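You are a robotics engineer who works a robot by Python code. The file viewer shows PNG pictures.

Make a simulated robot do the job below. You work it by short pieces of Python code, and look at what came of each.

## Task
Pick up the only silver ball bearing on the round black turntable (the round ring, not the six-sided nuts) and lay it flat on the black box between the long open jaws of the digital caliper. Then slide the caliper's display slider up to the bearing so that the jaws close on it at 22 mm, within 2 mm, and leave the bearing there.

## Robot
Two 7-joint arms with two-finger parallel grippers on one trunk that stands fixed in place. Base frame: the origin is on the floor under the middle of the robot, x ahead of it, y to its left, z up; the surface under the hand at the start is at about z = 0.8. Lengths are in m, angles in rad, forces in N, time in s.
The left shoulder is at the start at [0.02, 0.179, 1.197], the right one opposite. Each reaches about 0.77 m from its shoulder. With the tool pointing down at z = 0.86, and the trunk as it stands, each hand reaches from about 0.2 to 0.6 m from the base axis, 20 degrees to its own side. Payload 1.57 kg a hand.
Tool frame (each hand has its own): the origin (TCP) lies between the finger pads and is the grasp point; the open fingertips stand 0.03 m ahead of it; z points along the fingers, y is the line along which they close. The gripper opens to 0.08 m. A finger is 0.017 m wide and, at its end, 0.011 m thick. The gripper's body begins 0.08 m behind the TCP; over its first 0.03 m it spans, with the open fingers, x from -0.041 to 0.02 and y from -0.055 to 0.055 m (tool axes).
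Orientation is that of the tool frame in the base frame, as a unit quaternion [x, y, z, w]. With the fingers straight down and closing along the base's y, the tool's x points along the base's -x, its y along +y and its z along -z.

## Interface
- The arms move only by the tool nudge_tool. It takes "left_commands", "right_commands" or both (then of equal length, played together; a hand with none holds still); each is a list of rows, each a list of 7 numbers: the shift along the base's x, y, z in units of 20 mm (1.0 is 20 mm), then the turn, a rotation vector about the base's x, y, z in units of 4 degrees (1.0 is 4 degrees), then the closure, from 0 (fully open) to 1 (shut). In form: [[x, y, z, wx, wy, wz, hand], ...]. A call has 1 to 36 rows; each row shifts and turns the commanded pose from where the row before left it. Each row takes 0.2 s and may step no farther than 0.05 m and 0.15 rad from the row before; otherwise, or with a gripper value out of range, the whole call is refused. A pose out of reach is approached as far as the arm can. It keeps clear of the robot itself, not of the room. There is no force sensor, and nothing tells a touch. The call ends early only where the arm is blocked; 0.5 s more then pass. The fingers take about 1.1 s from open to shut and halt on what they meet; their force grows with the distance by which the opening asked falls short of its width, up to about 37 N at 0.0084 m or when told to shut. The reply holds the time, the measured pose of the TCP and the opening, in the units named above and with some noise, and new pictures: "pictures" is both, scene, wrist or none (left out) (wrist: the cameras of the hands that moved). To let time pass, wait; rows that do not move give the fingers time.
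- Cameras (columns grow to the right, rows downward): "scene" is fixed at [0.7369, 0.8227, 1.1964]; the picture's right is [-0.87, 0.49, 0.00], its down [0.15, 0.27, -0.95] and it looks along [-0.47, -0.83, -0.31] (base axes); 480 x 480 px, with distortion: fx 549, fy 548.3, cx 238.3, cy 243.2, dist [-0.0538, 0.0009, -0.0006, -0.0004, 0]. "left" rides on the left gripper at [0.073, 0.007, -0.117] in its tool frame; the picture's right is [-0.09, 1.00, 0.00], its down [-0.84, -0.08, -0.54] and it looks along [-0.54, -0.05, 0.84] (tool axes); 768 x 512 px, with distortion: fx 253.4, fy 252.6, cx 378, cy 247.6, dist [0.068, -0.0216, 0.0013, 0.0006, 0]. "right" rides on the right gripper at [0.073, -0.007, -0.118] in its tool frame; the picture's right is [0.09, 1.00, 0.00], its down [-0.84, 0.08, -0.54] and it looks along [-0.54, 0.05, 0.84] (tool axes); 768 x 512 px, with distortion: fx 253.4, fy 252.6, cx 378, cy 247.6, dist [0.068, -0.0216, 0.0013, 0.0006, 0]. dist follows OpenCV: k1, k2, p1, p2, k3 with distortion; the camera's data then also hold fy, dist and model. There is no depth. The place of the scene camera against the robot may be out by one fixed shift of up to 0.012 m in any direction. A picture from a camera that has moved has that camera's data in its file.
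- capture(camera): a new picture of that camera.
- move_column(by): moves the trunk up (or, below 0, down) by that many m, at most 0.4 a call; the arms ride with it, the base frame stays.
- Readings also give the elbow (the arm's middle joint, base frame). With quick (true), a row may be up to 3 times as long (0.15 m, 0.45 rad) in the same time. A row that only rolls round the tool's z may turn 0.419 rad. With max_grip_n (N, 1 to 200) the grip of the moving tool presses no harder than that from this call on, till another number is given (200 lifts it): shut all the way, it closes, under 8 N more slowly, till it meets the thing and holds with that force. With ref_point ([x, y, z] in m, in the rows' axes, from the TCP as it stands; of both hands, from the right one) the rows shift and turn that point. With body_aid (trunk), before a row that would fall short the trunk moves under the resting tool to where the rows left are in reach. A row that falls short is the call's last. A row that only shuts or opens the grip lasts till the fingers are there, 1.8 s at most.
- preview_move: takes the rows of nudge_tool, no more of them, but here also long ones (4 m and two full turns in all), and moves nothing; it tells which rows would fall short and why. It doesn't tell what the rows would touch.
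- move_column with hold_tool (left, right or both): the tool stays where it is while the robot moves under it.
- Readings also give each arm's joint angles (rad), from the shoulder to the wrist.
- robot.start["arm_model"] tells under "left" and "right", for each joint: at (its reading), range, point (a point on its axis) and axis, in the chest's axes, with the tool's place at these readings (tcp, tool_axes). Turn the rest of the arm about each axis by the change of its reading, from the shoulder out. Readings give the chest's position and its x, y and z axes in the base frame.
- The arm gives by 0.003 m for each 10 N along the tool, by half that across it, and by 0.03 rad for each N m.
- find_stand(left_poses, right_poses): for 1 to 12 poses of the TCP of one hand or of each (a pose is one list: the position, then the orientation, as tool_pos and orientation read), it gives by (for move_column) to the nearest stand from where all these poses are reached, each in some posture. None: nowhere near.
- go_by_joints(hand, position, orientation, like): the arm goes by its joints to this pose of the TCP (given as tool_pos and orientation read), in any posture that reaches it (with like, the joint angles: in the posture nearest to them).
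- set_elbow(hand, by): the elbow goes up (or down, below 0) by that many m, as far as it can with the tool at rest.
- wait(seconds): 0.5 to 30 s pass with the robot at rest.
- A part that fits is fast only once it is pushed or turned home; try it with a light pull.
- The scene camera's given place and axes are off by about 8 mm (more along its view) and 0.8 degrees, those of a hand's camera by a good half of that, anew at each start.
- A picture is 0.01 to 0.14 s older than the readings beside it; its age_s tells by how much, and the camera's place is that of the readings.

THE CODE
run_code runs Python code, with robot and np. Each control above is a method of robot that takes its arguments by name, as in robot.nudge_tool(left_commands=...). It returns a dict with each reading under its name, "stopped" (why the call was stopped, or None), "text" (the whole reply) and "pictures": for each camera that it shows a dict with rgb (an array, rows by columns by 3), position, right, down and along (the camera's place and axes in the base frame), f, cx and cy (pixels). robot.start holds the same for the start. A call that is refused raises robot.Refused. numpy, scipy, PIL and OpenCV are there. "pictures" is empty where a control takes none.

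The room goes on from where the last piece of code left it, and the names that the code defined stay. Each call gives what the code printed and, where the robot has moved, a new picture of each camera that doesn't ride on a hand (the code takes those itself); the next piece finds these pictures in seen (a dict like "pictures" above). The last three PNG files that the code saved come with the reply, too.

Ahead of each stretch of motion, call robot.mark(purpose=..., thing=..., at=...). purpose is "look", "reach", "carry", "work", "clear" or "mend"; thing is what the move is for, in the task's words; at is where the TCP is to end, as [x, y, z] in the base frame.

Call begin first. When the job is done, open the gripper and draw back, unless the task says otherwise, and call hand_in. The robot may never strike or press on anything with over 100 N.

Request:
begin()

```text
The code runs in /workdir/runs/start0.
clock: 0.0
left_tool_pos: [0.2532, 0.3867, 1.0987]
left_orientation: [0.0, 1.0, -0.001, 0.0]
left_opening: 0.0801
left_joint angles: [-0.789, 1.475, 1.258, 2.084, 1.751, -2.011, 0.468]
left_elbow: [0.023, 0.4727, 1.1919]
right_tool_pos: [0.4609, 0.0107, 1.1331]
right_orientation: [0.0, 1.0, 0.0, -0.001]
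right_opening: 0.0801
right_joint angles: [1.747, 0.141, -1.311, 1.141, -1.525, 1.901, -2.112]
right_elbow: [0.3067, -0.1931, 1.2538]
trunk travel left (down, up): [-0.25, 0.32]
chest position: [0.0003, -0.0004, 1.1968]
chest axes: [[1.0, 0.0, 0.0], [0.0, 1.0, 0.0], [0.0, 0.0, 1.0]]
at 0 s; pictures: scene
```

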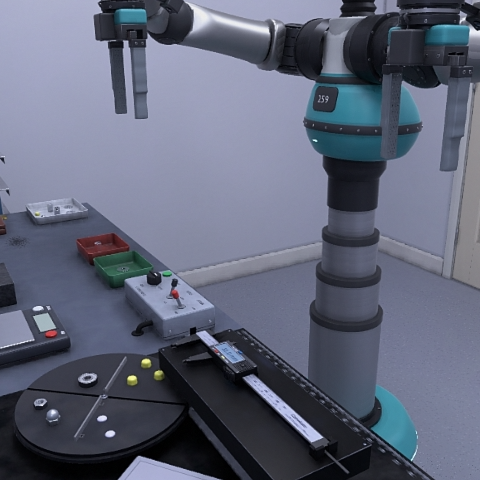

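```python
from PIL import Image
import cv2, json
print(robot.start.keys())
print(robot.start['text'] if 'text' in robot.start else '')
P={}
for c in ['scene','left','right']:
    r=robot.capture(camera=c)
    p=r['pictures'][c]; P[c]=p
    print(c,{k:v for k,v in p.items() if k!='rgb'})
    im=Image.fromarray(p['rgb'])
    if c=='scene': im=im.resize((1440,1440),Image.LANCZOS)
    else: im=im.resize((1536,1024),Image.LANCZOS)
    im.save(f'{c}.png')
print(robot.start['arm_model'])
```

```text
dict_keys(['stopped', 'text', 'clock', 'left_tool_pos', 'left_orientation', 'left_opening', 'left_joint angles', 'left_elbow', 'right_tool_pos', 'right_orientation', 'right_opening', 'right_joint angles', 'right_elbow', 'trunk travel left (down, up)', 'chest position', 'chest axes', 'pictures', 'arm_model'])
clock: 0.0
left_tool_pos: [0.2532, 0.3867, 1.0987]
left_orientation: [0.0, 1.0, -0.001, 0.0]
left_opening: 0.0801
left_joint angles: [-0.789, 1.475, 1.258, 2.084, 1.751, -2.011, 0.468]
left_elbow: [0.023, 0.4727, 1.1919]
right_tool_pos: [0.4609, 0.0107, 1.1331]
right_orientation: [0.0, 1.0, 0.0, -0.001]
right_opening: 0.0801
right_joint angles: [1.747, 0.141, -1.311, 1.141, -1.525, 1.901, -2.112]
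right_elbow: [0.3067, -0.1931, 1.2538]
trunk travel left (down, up): [-0.25, 0.32]
chest position: [0.0003, -0.0004, 1.1968]
chest axes: [[1.0, 0.0, 0.0], [0.0, 1.0, 0.0], [0.0, 0.0, 1.0]]
scene {'position': array([0.7369, 0.8227, 1.1964]), 'right': array([-0.8695,  0.4939,  0.    ]), 'down': array([ 0.1538,  0.2707, -0.9503]), 'along': array([-0.4693, -0.8263, -0.3114]), 'f': 549.0, 'cx': 238.3, 'cy': 243.2, 'fy': 548.3, 'dist': array([-0.0538,  0.0009, -0.0006, -0.0004,  0.    ]), 'model': 'radial', 'age_s': 0.086}
left {'position': array([0.1789, 0.3939, 1.2161]), 'right': array([ 0.0926,  0.9957, -0.    ]), 'down': array([ 0.8375, -0.0778,  0.5407]), 'along': array([ 0.5385, -0.05  , -0.8412]), 'f': 253.4, 'cx': 378.0, 'cy': 247.6, 'fy': 252.6, 'dist': array([ 0.068 , -0.0216,  0.0013,  0.0006,  0.    ]), 'model': 'radial', 'age_s': 0.034}
right {'position': array([0.3891, 0.0015, 1.2499]), 'right': array([-9.240e-02,  9.957e-01,  6.000e-04]), 'down': array([0.8368, 0.0774, 0.542 ]), 'along': array([ 0.5397,  0.0506, -0.8403]), 'f': 253.4, 'cx': 378.0, 'cy': 247.6, 'fy': 252.6, 'dist': array([ 0.068 , -0.0216,  0.0013,  0.0006,  0.    ]), 'model': 'radial', 'age_s': 0.021}
{'left': {'at': [-0.78889, 1.47428, 1.25908, 2.08357, 1.75057, -2.0101, 0.46757], 'range': [[-1.15192, 2.96706], [-0.40143, 2.56563], [-2.56563, 2.56563], [0.03491, 2.51327], [-2.86234, 2.86234], [-2.00713, 2.00713], [-3.00197, 3.00197]], 'point': [[0.02, 0.1132, 0.0], [0.02, 0.1792, 0.0], [0.014, 0.2662, -0.0059], [0.0252, 0.4717, -0.007], [0.1054, 0.4624, 0.0341], [0.253, 0.3877, 0.1119], [0.253, 0.3877, 0.0569]], 'axis': [[0.0, -1.0, 0.0], [0.7047, 0.0, -0.7095], [0.0683, -0.9954, 0.0679], [0.4541, -0.0295, -0.8905], [-0.8076, 0.4084, -0.4254], [-0.4514, -0.8923, 0.0002], [0.0, 0.0003, 1.0]], 'slides':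 [False, False, False, False, False, False, False], 'tcp': [0.253, 0.3876, -0.0981], 'tool_axes': [[-1.0, 0.0007, 0.0], [0.0007, 1.0, -0.0003], [0.0, -0.0003, -1.0]]}, 'right': {'at': [1.7469, 0.14172, -1.31144, 1.1411, -1.52577, 1.90031, -2.11202], 'range': [[-1.15192, 2.96706], [-0.40143, 2.56563], [-2.56563, 2.56563], [0.03491, 2.51327], [-2.86234, 2.86234], [-2.00713, 2.00713], [-3.00197, 3.00197]], 'point': [[0.02, -0.1132, 0.0], [0.02, -0.1792, 0.0], [0.1051, -0.1916, 0.0152], [0.3064, -0.1932, 0.0583], [0.3723, -0.1384, 0.0874], [0.4614, 0.0099, 0.1465], [0.4614, 0.0099, 0.0915]], 'axis': [[0.0, -1.0, 0.0], [0.1752, 0.0, -0.9845], [0.9747, -0.1412, 0.1734], [-0.205, -0.2539, 0.9453], [0.4874, 0.8111, 0.3235], [-0.8572, 0.515, 0.0001], [-0.0001, 0.0, -1.0]], 'slides': [False, False, False, False, False, False, False], 'tcp': [0.4614, 0.0099, -0.0635], 'tool_axes': [[-1.0, -0.0001, 0.0001], [-0.0001, 1.0, 0.0], [-0.0001, 0.0, -1.0]]}}
at 0 s; pictures: scene.png, left.png, right.png
```

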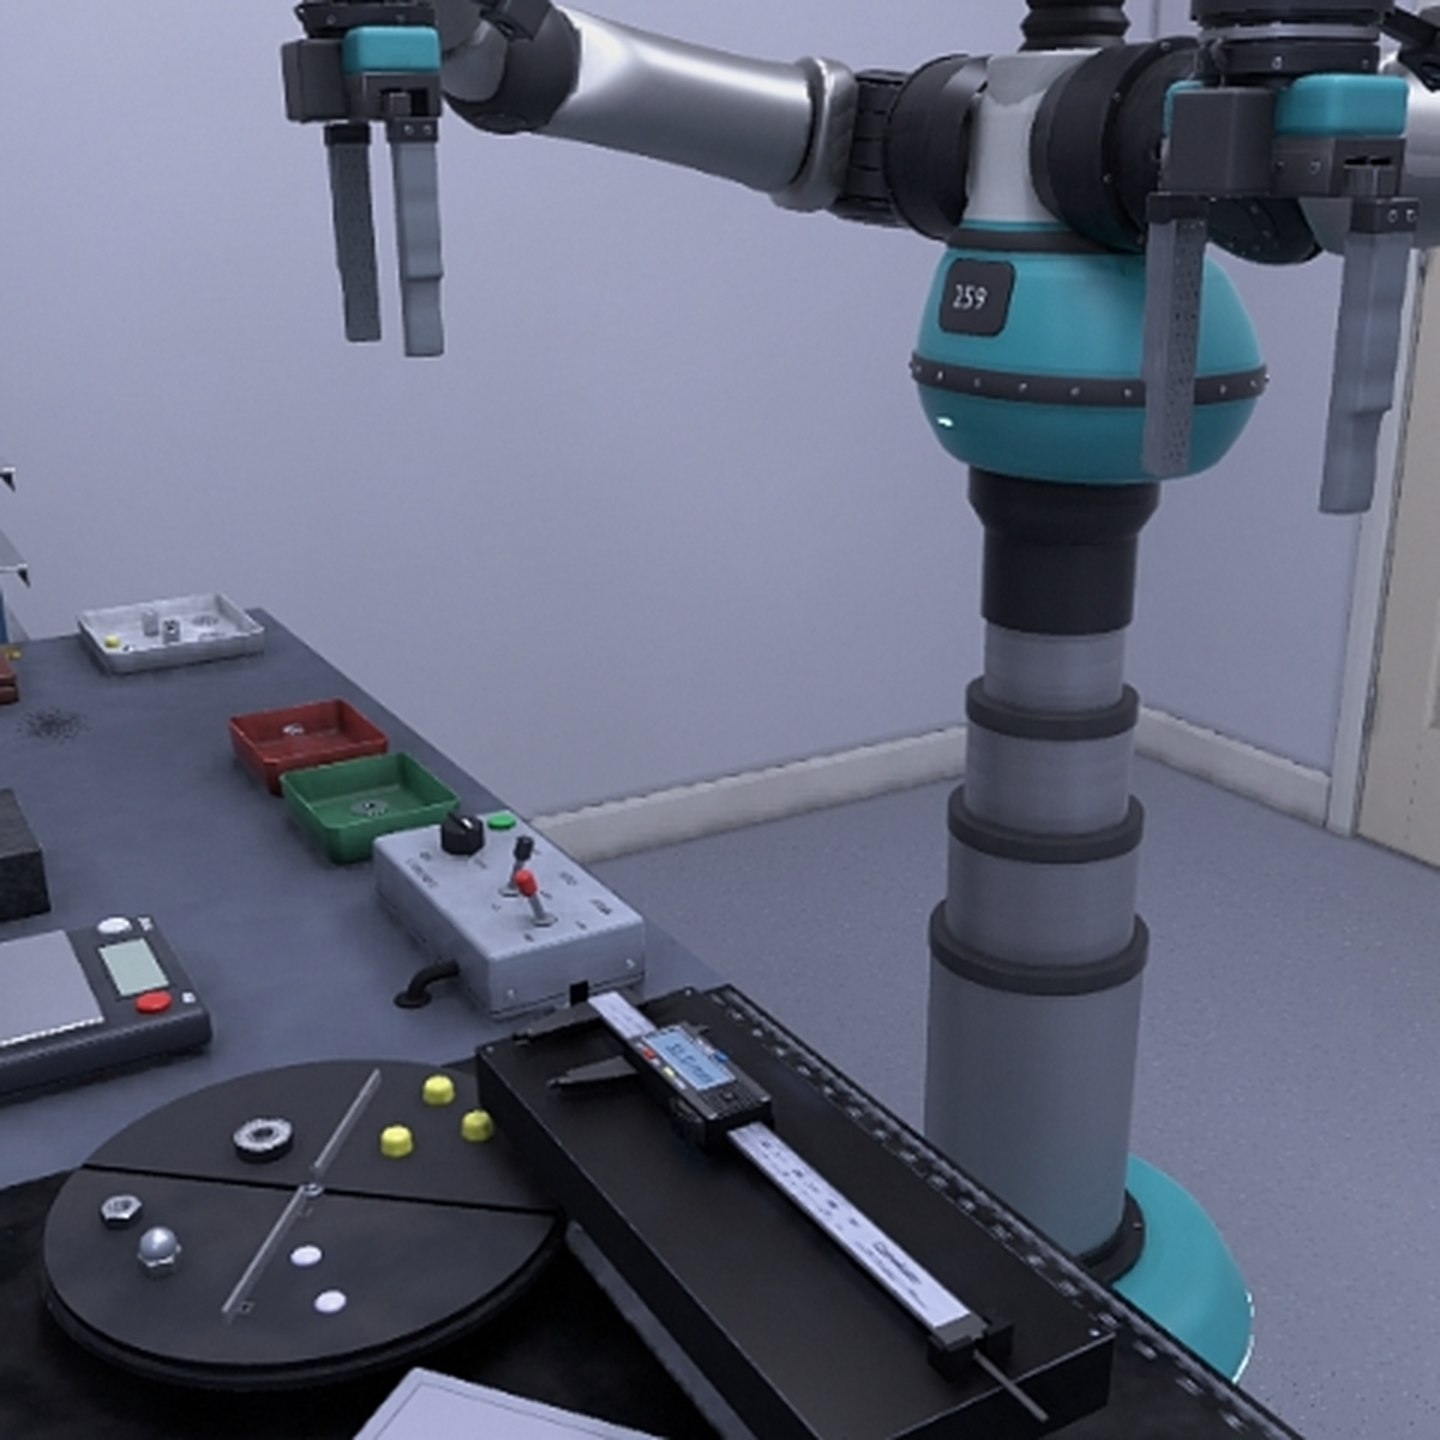

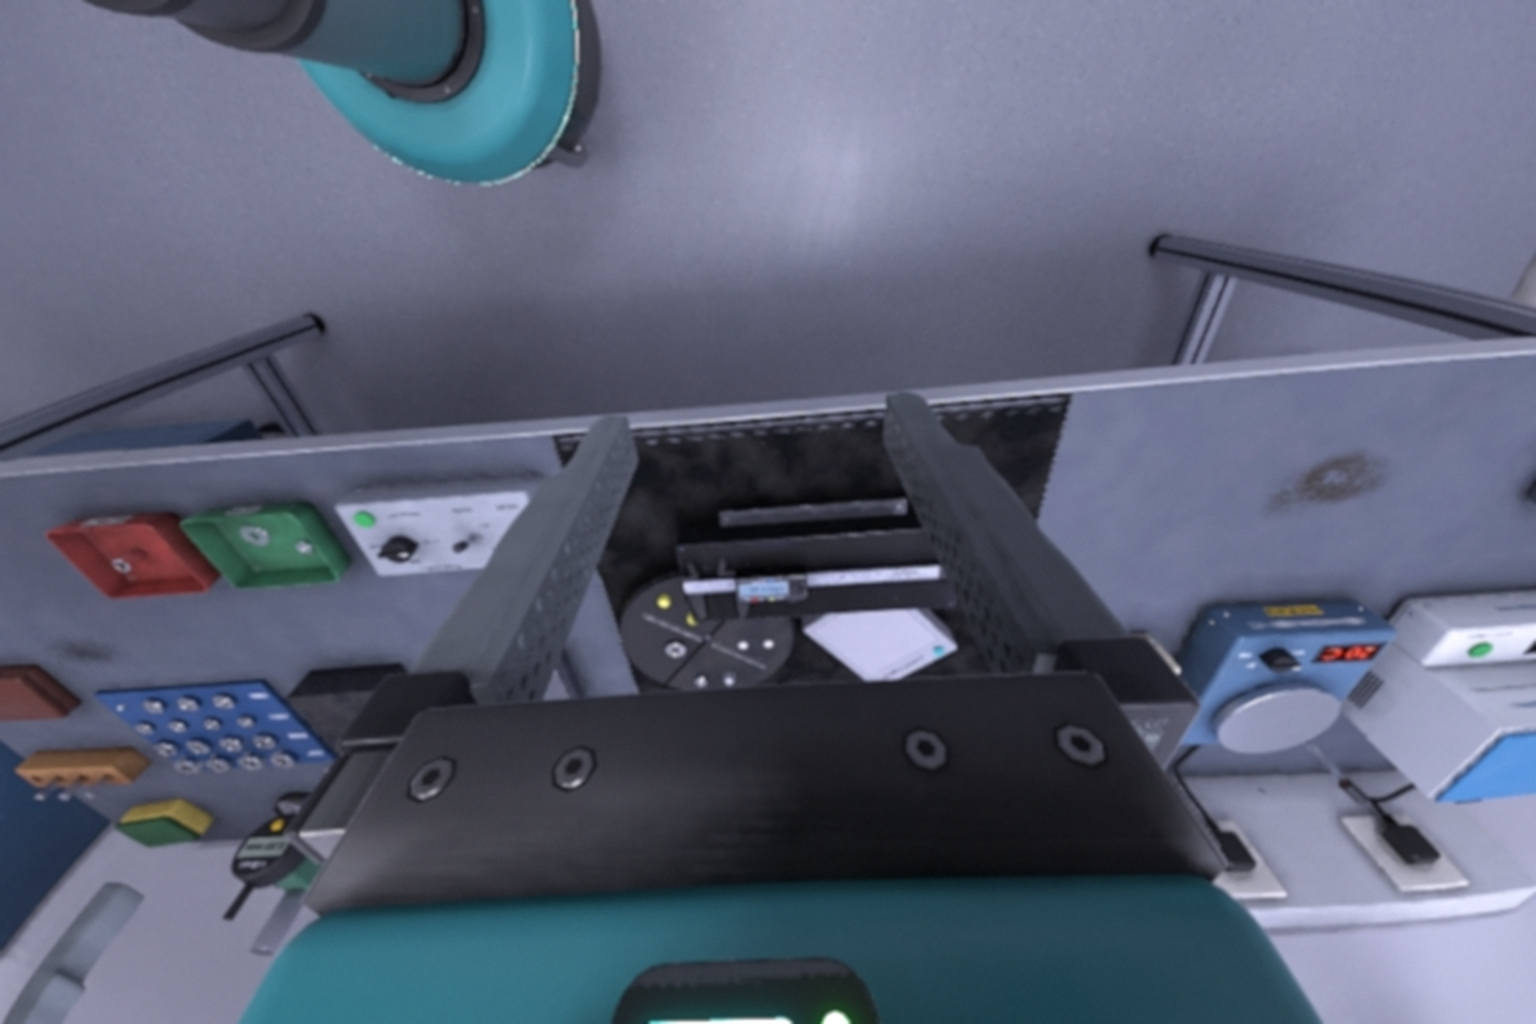

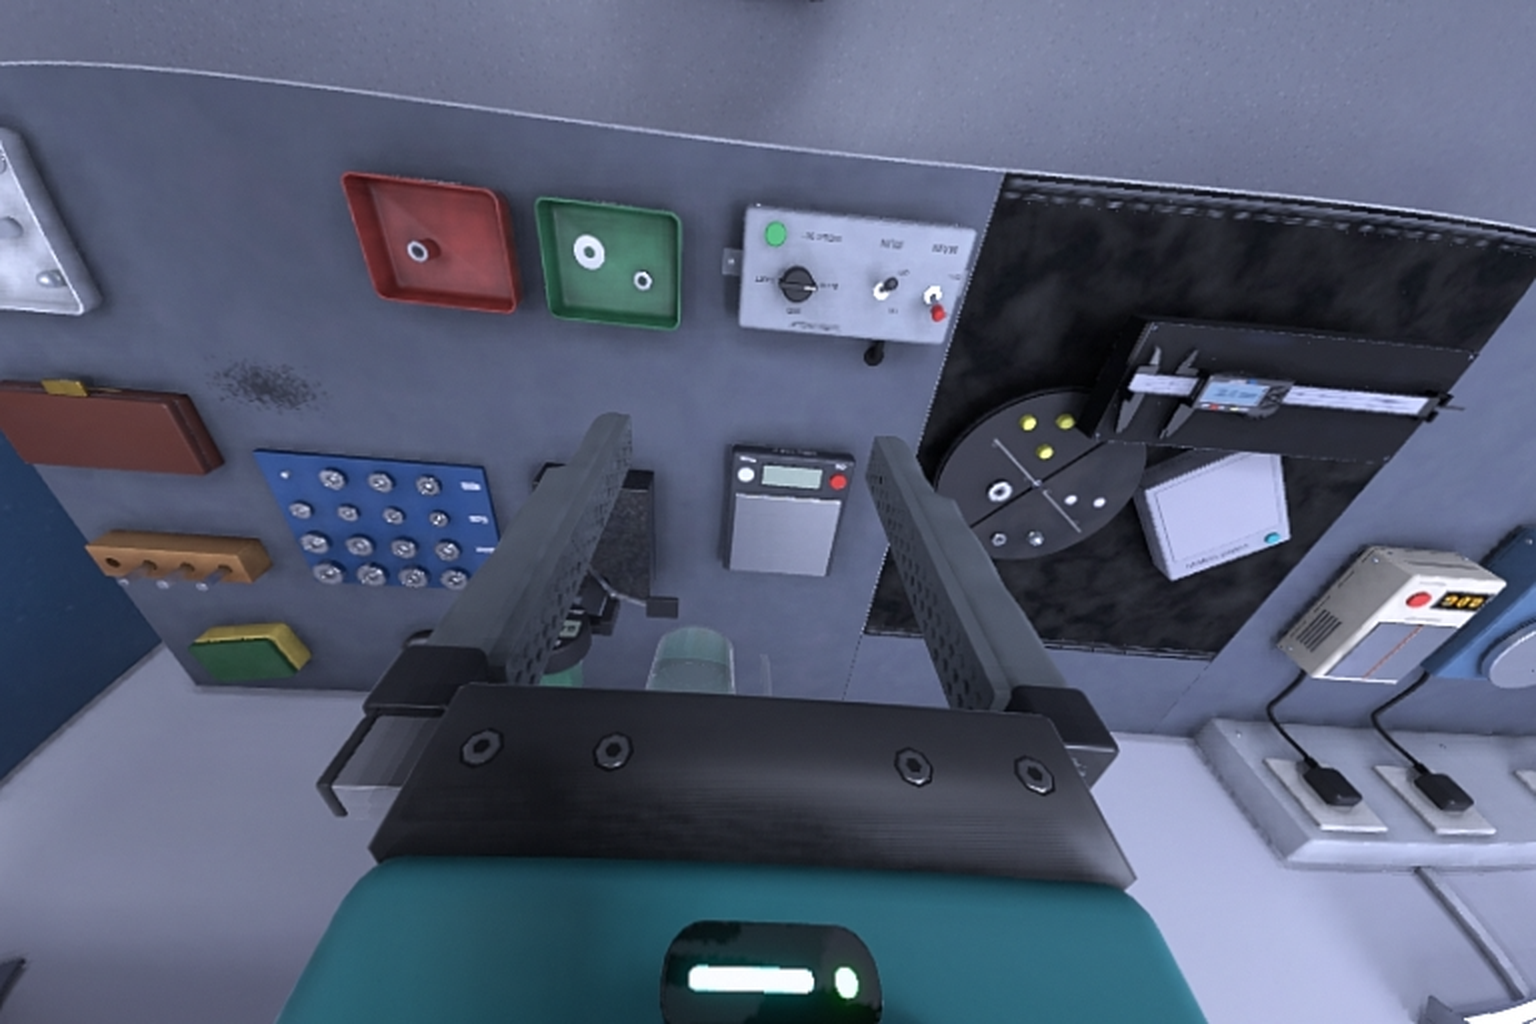

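```python
from scipy.spatial.transform import Rotation as Rot
def Kmat(p): return np.array([[p['f'],0,p['cx']],[0,p['fy'],p['cy']],[0,0,1.]])
def Rc(p):
    R=np.stack([p['right'],p['down'],p['along']],1)
    u,s,vt=np.linalg.svd(R); return u@vt
def ray(p,uv):
    n=cv2.undistortPointsIter(np.array([[uv]],float),Kmat(p),np.array(p['dist'],float),None,None,(3,100,1e-10))[0,0]
    d=Rc(p)@np.array([n[0],n[1],1.]); return np.array(p['position'],float),d/np.linalg.norm(d)
def proj(p,X):
    X=np.atleast_2d(np.array(X,float)); Xc=(X-p['position'])@Rc(p)
    return cv2.projectPoints(Xc,np.zeros(3),np.zeros(3),Kmat(p),np.array(p['dist'],float))[0][:,0]
def onz(p,uv,z):
    o,d=ray(p,uv); return o+d*(z-o[2])/d[2]
def tri(obs):
    A=np.zeros((3,3));b=np.zeros(3)
    for p,uv in obs:
        o,d=ray(p,uv);M=np.eye(3)-np.outer(d,d);A+=M;b+=M@o
    X=np.linalg.solve(A,b)
    return X,[np.round(proj(p,X)[0]-uv,1) for p,uv in obs]
def crop(p,box,s,name,grid=10,gamma=1.0):
    x0,y0,x1,y1=box
    a=p['rgb'] if isinstance(p,dict) else p
    a=a[y0:y1,x0:x1]
    if gamma!=1: a=(255*(a/255.)**gamma).astype(np.uint8)
    a=cv2.resize(np.ascontiguousarray(a),None,fx=s,fy=s,interpolation=cv2.INTER_CUBIC)
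    if grid:
        for x in range((x0//grid+1)*grid,x1,grid):
            X=int((x-x0+.5)*s); cv2.line(a,(X,0),(X,8),(255,255,0),1); cv2.putText(a,str(x),(X-12,22),0,0.4,(255,255,0),1)
        for y in range((y0//grid+1)*grid,y1,grid):
            Y=int((y-y0+.5)*s); cv2.line(a,(0,Y),(8,Y),(255,255,0),1); cv2.putText(a,str(y),(10,Y+4),0,0.4,(255,255,0),1)
    Image.fromarray(a).save(name)
def avg(c,n=6):
    ps=[robot.capture(camera=c)['pictures'][c] for i in range(n)]
    p=dict(ps[-1]); p['rgb']=np.mean([q['rgb'].astype(float) for q in ps],0).round().astype(np.uint8)
    for k in ['position','right','down','along']: p[k]=np.mean([q[k] for q in ps],0)
    return p
P0={c:avg(c) for c in ['scene','left','right']}
crop(P0['scene'],(60,310,280,420),7,'a.png',gamma=0.6)
crop(P0['left'],(300,240,490,350),8,'b.png',gamma=0.6)
crop(P0['right'],(460,140,750,290),5,'c.png',gamma=0.6)
```

```text
at 0 s; pictures: a.png, b.png, c.png
```

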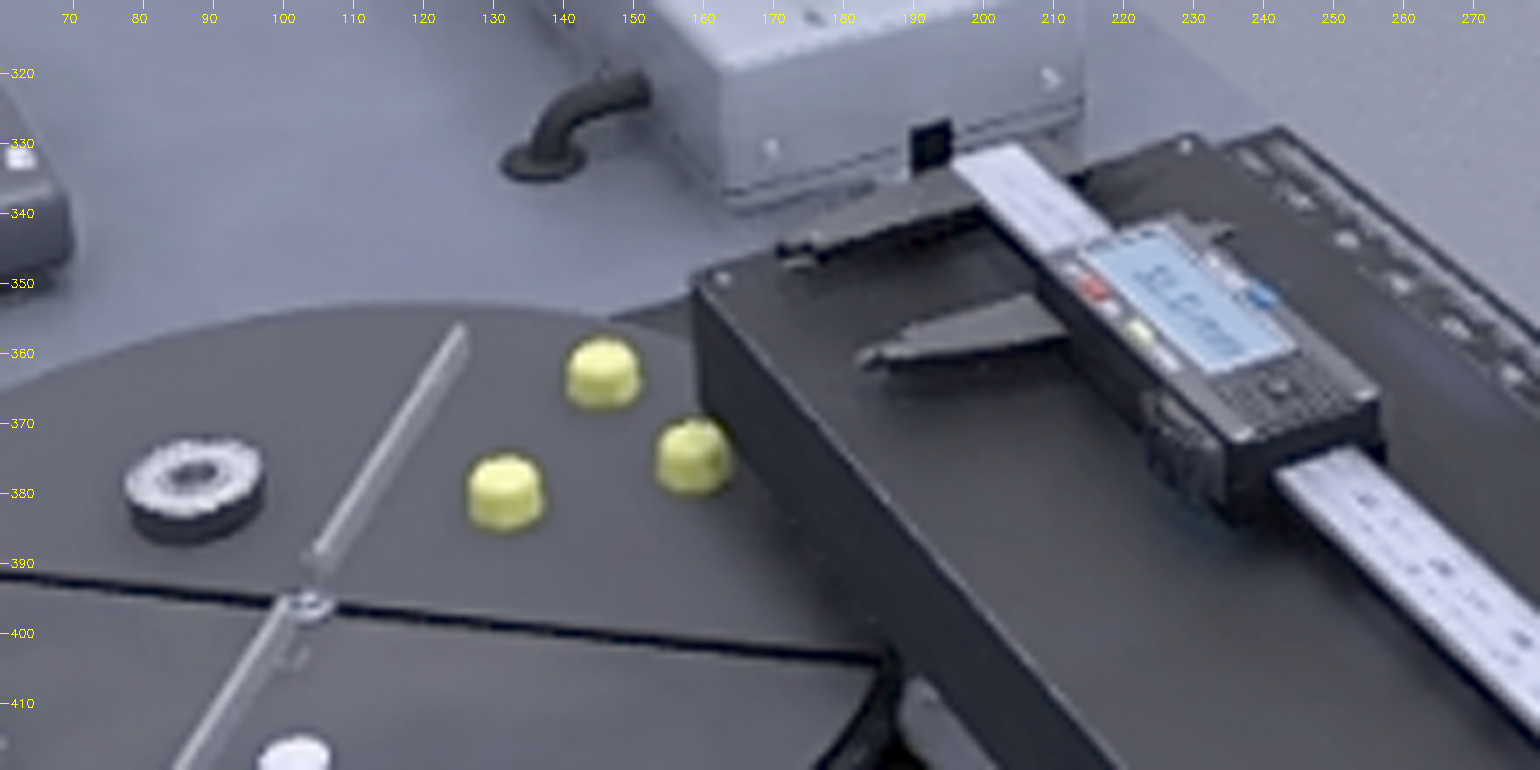

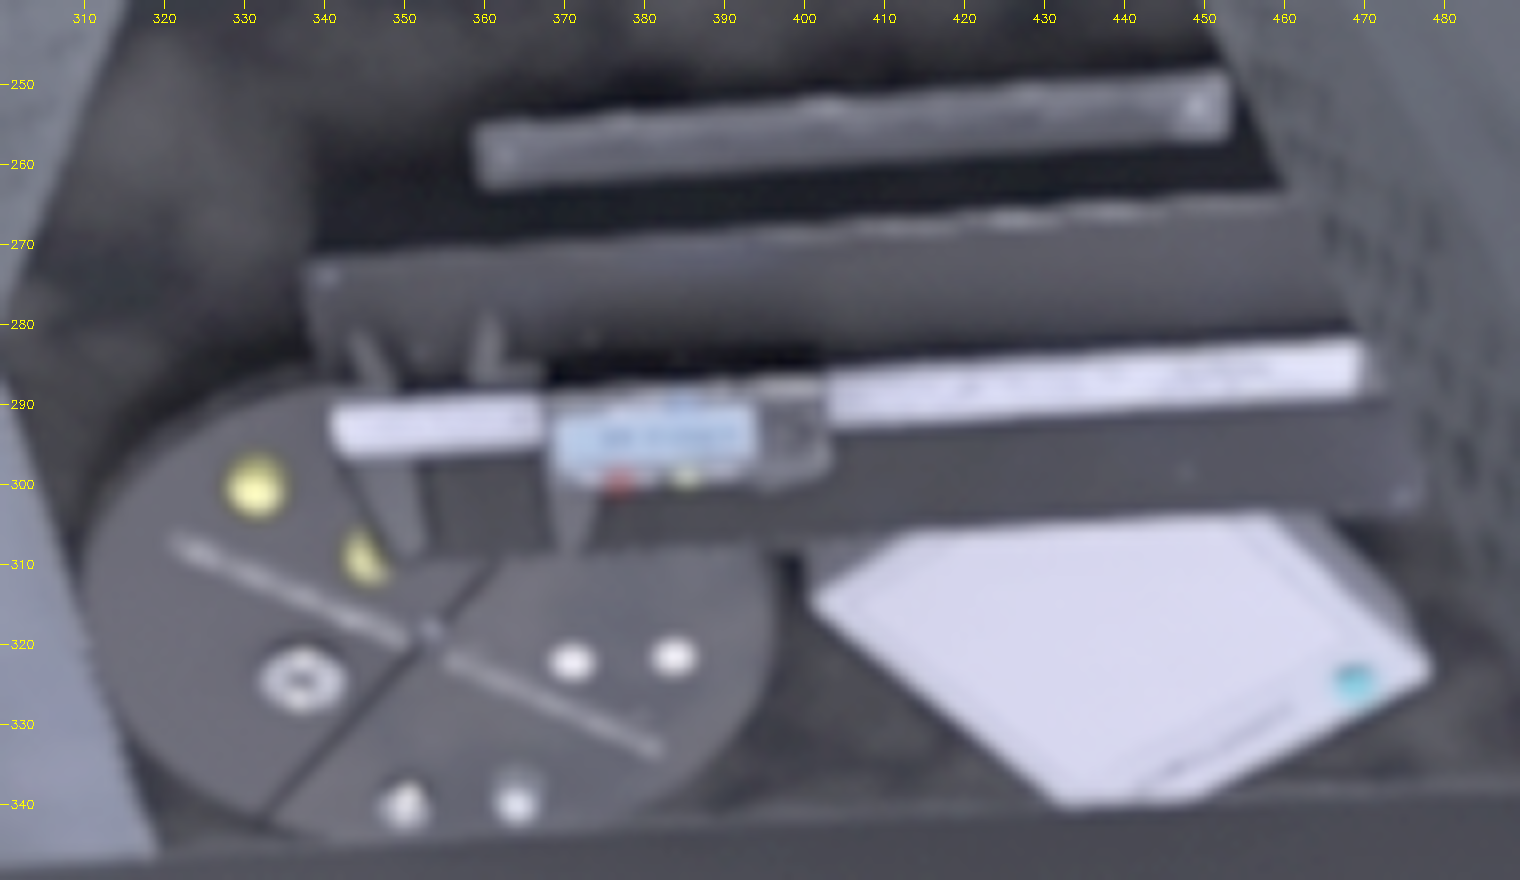

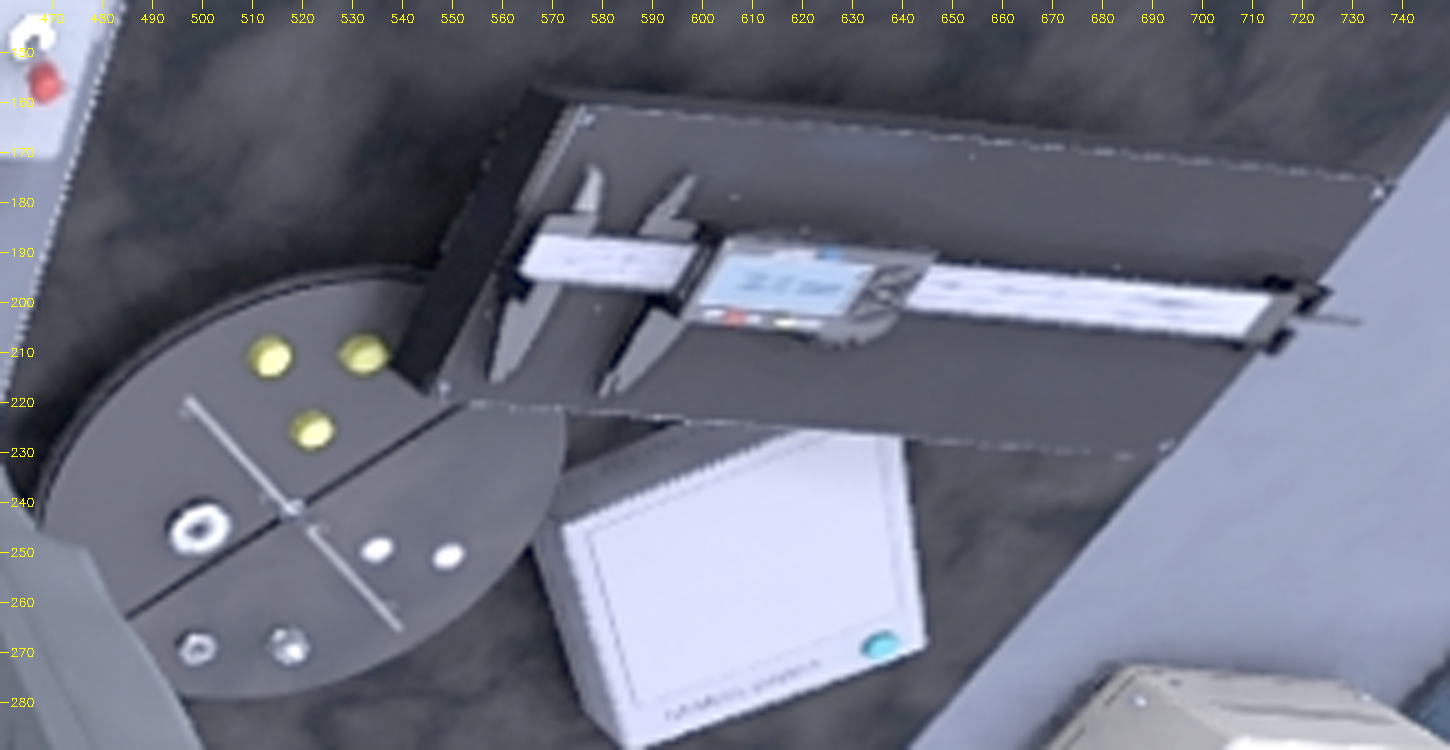

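```python
S,L,Rr=P0['scene'],P0['left'],P0['right']
F={'bearing':[(87.3,377.6),(337.3,324.4),(499.4,245.4)],
'screwA':[(163,349.3),None,(548.3,217)],
'screwB':[(229,330.4),(340.2,274),(577,163.3)],
'red':[(215.7,350.7),(377,299.8),(606.6,203.2)],
'yel':[(222.2,356.8),(385.2,299.2),(617,204)],
'blue':[(239.7,351.7),(384.5,289.8),(625.5,190.4)],
'ttc':[(103.7,396),(353.3,318),(518,241.2)],
'w1':[(101.7,417.8),(371,322.3),(535,249.4)],
'w2':[(109.7,433.2),(383.7,321.5),(549.3,250.7)],
'y1':[(145.8,360.2),(331.5,301),(514,211.4)],
'beam0':[(195.7,332.8),(342.3,296.8),(563.3,194.8)],
'beam1':[(204.6,330.1),(341,290.2),(568,186.2)],
'fixtip':[(171,345),(351,309),(558.5,216)],
'movtip':[(182.7,361),(370.5,309),(580,218.5)],
'screwC':[(364.8,443.8),None,(735.3,178)],
'screwD':[None,(474.7,301.5),(692.8,229)],
'nut':[(40,401),(350,340.3),(499,269.2)],
}
for k,v in F.items():
    obs=[(p,uv) for p,uv in zip([S,L,Rr],v) if uv]
    X,e=tri(obs); s=''
    if v[1] and v[2]: s=np.round(tri([(L,v[1]),(Rr,v[2])])[0],4)
    print(k,np.round(X,4),e,s)
```

```text
bearing [0.618  0.2559 0.8428] [array([-0.6,  6.5]), array([-3.7,  4. ]), array([ 3.4, -2.8])] [0.6315 0.2605 0.8247]
screwA [0.5386 0.2856 0.8817] [array([-4.7, -0.1]), array([ 2.7, -2.9])] 
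screwB [0.4531 0.295  0.8776] [array([-2. ,  8.1]), array([-4.7,  5.1]), array([ 9. , -6.4])] [0.4632 0.3006 0.8569]
red [0.5024 0.3543 0.8933] [array([-2.8,  8.2]), array([-4.4,  4.1]), array([ 9.2, -4.9])] [0.5149 0.362  0.8742]
yel [0.5022 0.3691 0.8934] [array([-2.8,  8.1]), array([-4.2,  4.2]), array([ 9.2, -4.9])] [0.5146 0.3772 0.8746]
blue [0.4811 0.3694 0.8931] [array([-2.8,  8.6]), array([-4.4,  4.5]), array([10.4, -5.7])] [0.4932 0.3778 0.873 ]
ttc [0.6096 0.2915 0.8355] [array([-0.6,  7. ]), array([-3.7,  4. ]), array([ 3.8, -2.9])] [0.6236 0.2975 0.8164]
w1 [0.624  0.3294 0.8365] [array([-1.5,  6.6]), array([-3.4,  3.4]), array([ 4. , -2.8])] [0.6385 0.3363 0.8185]
w2 [0.6244 0.3575 0.8359] [array([-1.8,  6.8]), array([-3.4,  3.3]), array([ 4.4, -3. ])] [0.6394 0.3654 0.8176]
y1 [0.5465 0.2562 0.8446] [array([-1.1,  7.1]), array([-4.3,  4.5]), array([ 4.8, -3.8])] [0.5591 0.261  0.8241]
beam0 [0.4973 0.2924 0.8857] [array([-2.7,  7.4]), array([-4.4,  4.4]), array([ 7.7, -5.1])] [0.5089 0.2975 0.8669]
beam1 [0.4841 0.2922 0.8851] [array([-1.6,  7.9]), array([-4.5,  5.3]), array([ 7.5, -5.6])] [0.4947 0.2978 0.8657]
fixtip [0.5321 0.3026 0.8837] [array([-1.9,  7.6]), array([-4.3,  4.6]), array([ 6.5, -4.4])] [0.5445 0.3086 0.8651]
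movtip [0.5345 0.3388 0.8827] [array([-2.5,  7.6]), array([-4.3,  3.8]), array([ 7.4, -3.9])] [0.5475 0.3459 0.8642]
screwC [0.4546 0.5285 0.8776] [array([-12. ,   4.8]), array([11.2, -5. ])] 
screwD [0.5551 0.549  0.8533] [array([0.5, 0.8]), array([-0.7, -0.9])] [0.5551 0.549  0.8533]
nut [0.675  0.2753 0.8412] [array([-0.1,  6.7]), array([-3.4,  3.7]), array([ 2.8, -2. ])] [0.6894 0.2806 0.8241]
at 0 s; pictures: none, as the robot has not moved
```

```python
st=robot.start
def toolT(r,h): return np.array(r[h+'_tool_pos'],float),Rot.from_quat(r[h+'_orientation']).as_matrix()
def fingerpts(op=0.08,z=0.03):
    pts=[]
    for s in (-1,1):
        for (x,y) in [(-.0085,0),(.0085,0),(.0085,.011),(-.0085,.011)]:
            pts.append([x,s*(op/2+y),z])
    return np.array(pts)
def overlay(p,box,s,name,pts,gamma=0.7,grid=10,col=(255,0,0)):
    crop(p,box,s,name,grid=grid,gamma=gamma)
    a=np.array(Image.open(name))
    for u,v in proj(p,pts):
        cv2.circle(a,(int((u-box[0]+.5)*s),int((v-box[1]+.5)*s)),3,col,-1)
    Image.fromarray(a).save(name); return a
t,R=toolT(st,'left'); fl=fingerpts()@R.T+t
t,R=toolT(st,'right'); fr=fingerpts()@R.T+t
a=overlay(S,(100,80,170,135),10,'t.png',fr); b=overlay(S,(370,135,470,190),10,'t.png',fl)
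Image.fromarray(np.hstack([a,b])).save('a.png')
overlay(L,(280,180,490,260),7,'b.png',fl)
overlay(Rr,(270,190,480,270),7,'c.png',fr)
import os; os.remove('t.png')
```

```text
at 0 s; pictures: a.png, b.png, c.png
```

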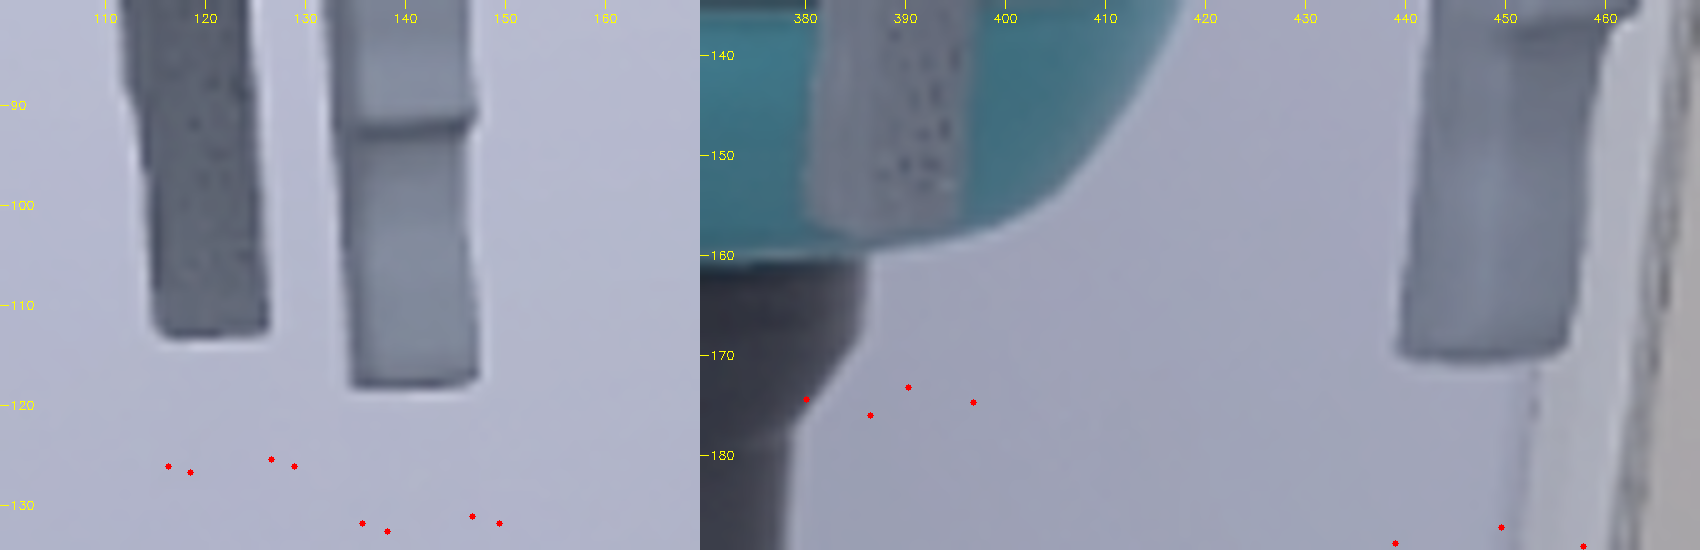

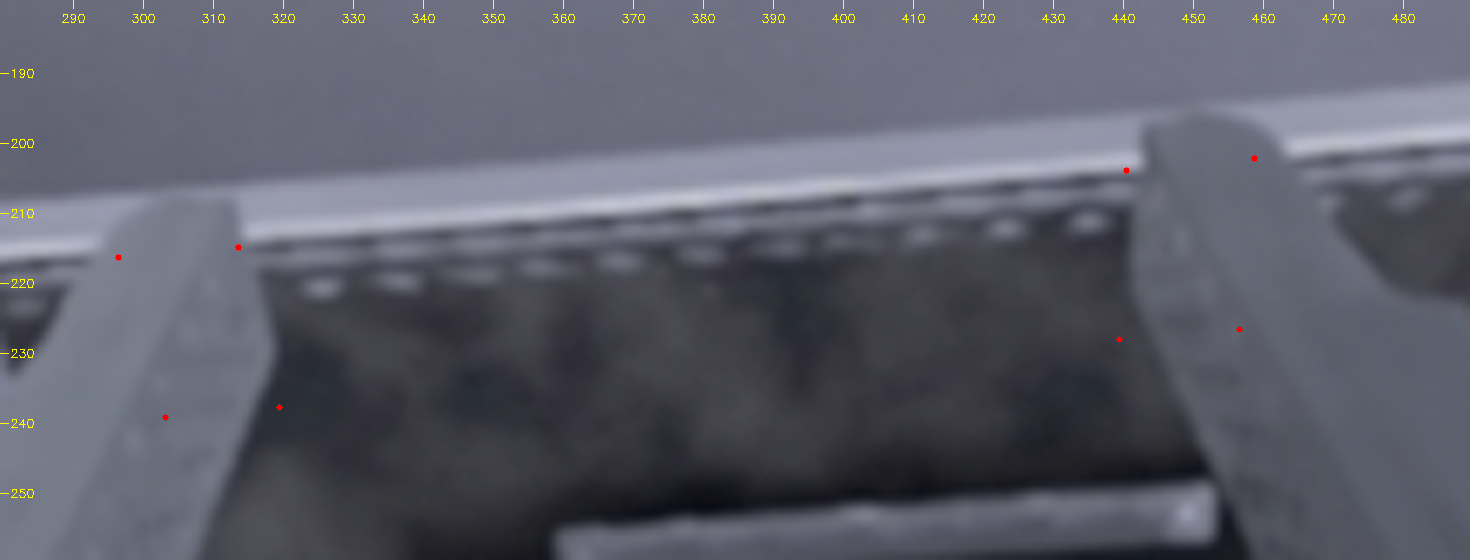

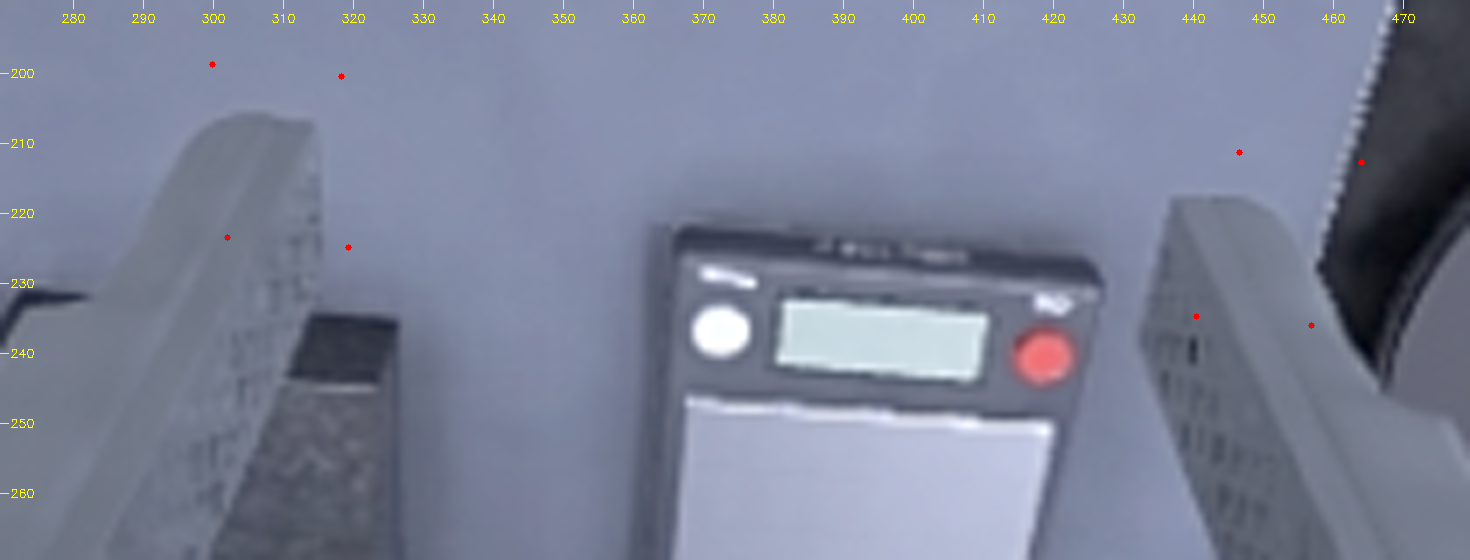

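```python
R0=Rot.from_quat([0,1,0,0])
def ori(yaw,tilt):
    # tilt: fingers lean toward +x (before yaw), about the closing axis
    return Rot.from_euler('z',yaw,degrees=True)*Rot.from_euler('y',-tilt,degrees=True)*R0
def tcp_for_tip(tip,R): return np.array(tip)-R.apply([0,0,0.03])
for tilt in [0,5,10,15,20,25,30]:
    R=ori(8,tilt); p=tcp_for_tip([0.625,0.258,0.826],R)
    r=robot.find_stand(left_poses=[list(p)+list(R.as_quat())])
    print(tilt,np.round(p,3),r['text'])
```

```text
0 [0.625 0.258 0.856] by: None
5 [0.622 0.258 0.856] by: None
10 [0.62  0.257 0.856] by: None
15 [0.617 0.257 0.855] by: None
20 [0.615 0.257 0.854] by: -0.1
25 [0.612 0.256 0.853] by: -0.1
30 [0.61  0.256 0.852] by: -0.1
at 0 s; pictures: scene
```

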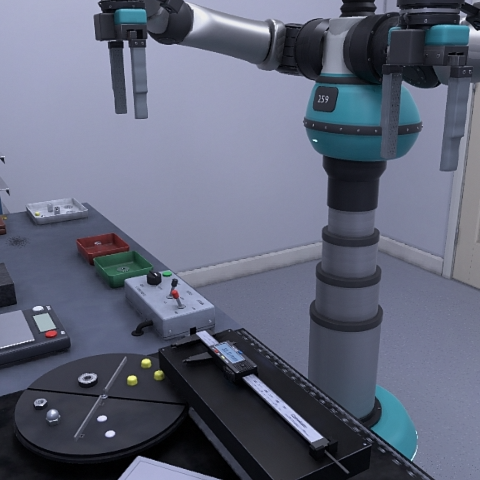

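```python
crop(S,(0,190,230,350),6,'a.png',gamma=0.8)
crop(L,(10,230,290,320),5,'b.png',gamma=0.8)
crop(Rr,(160,80,500,260),4,'c.png',gamma=0.8)
```

```text
at 0 s; pictures: a.png, b.png, c.png
```

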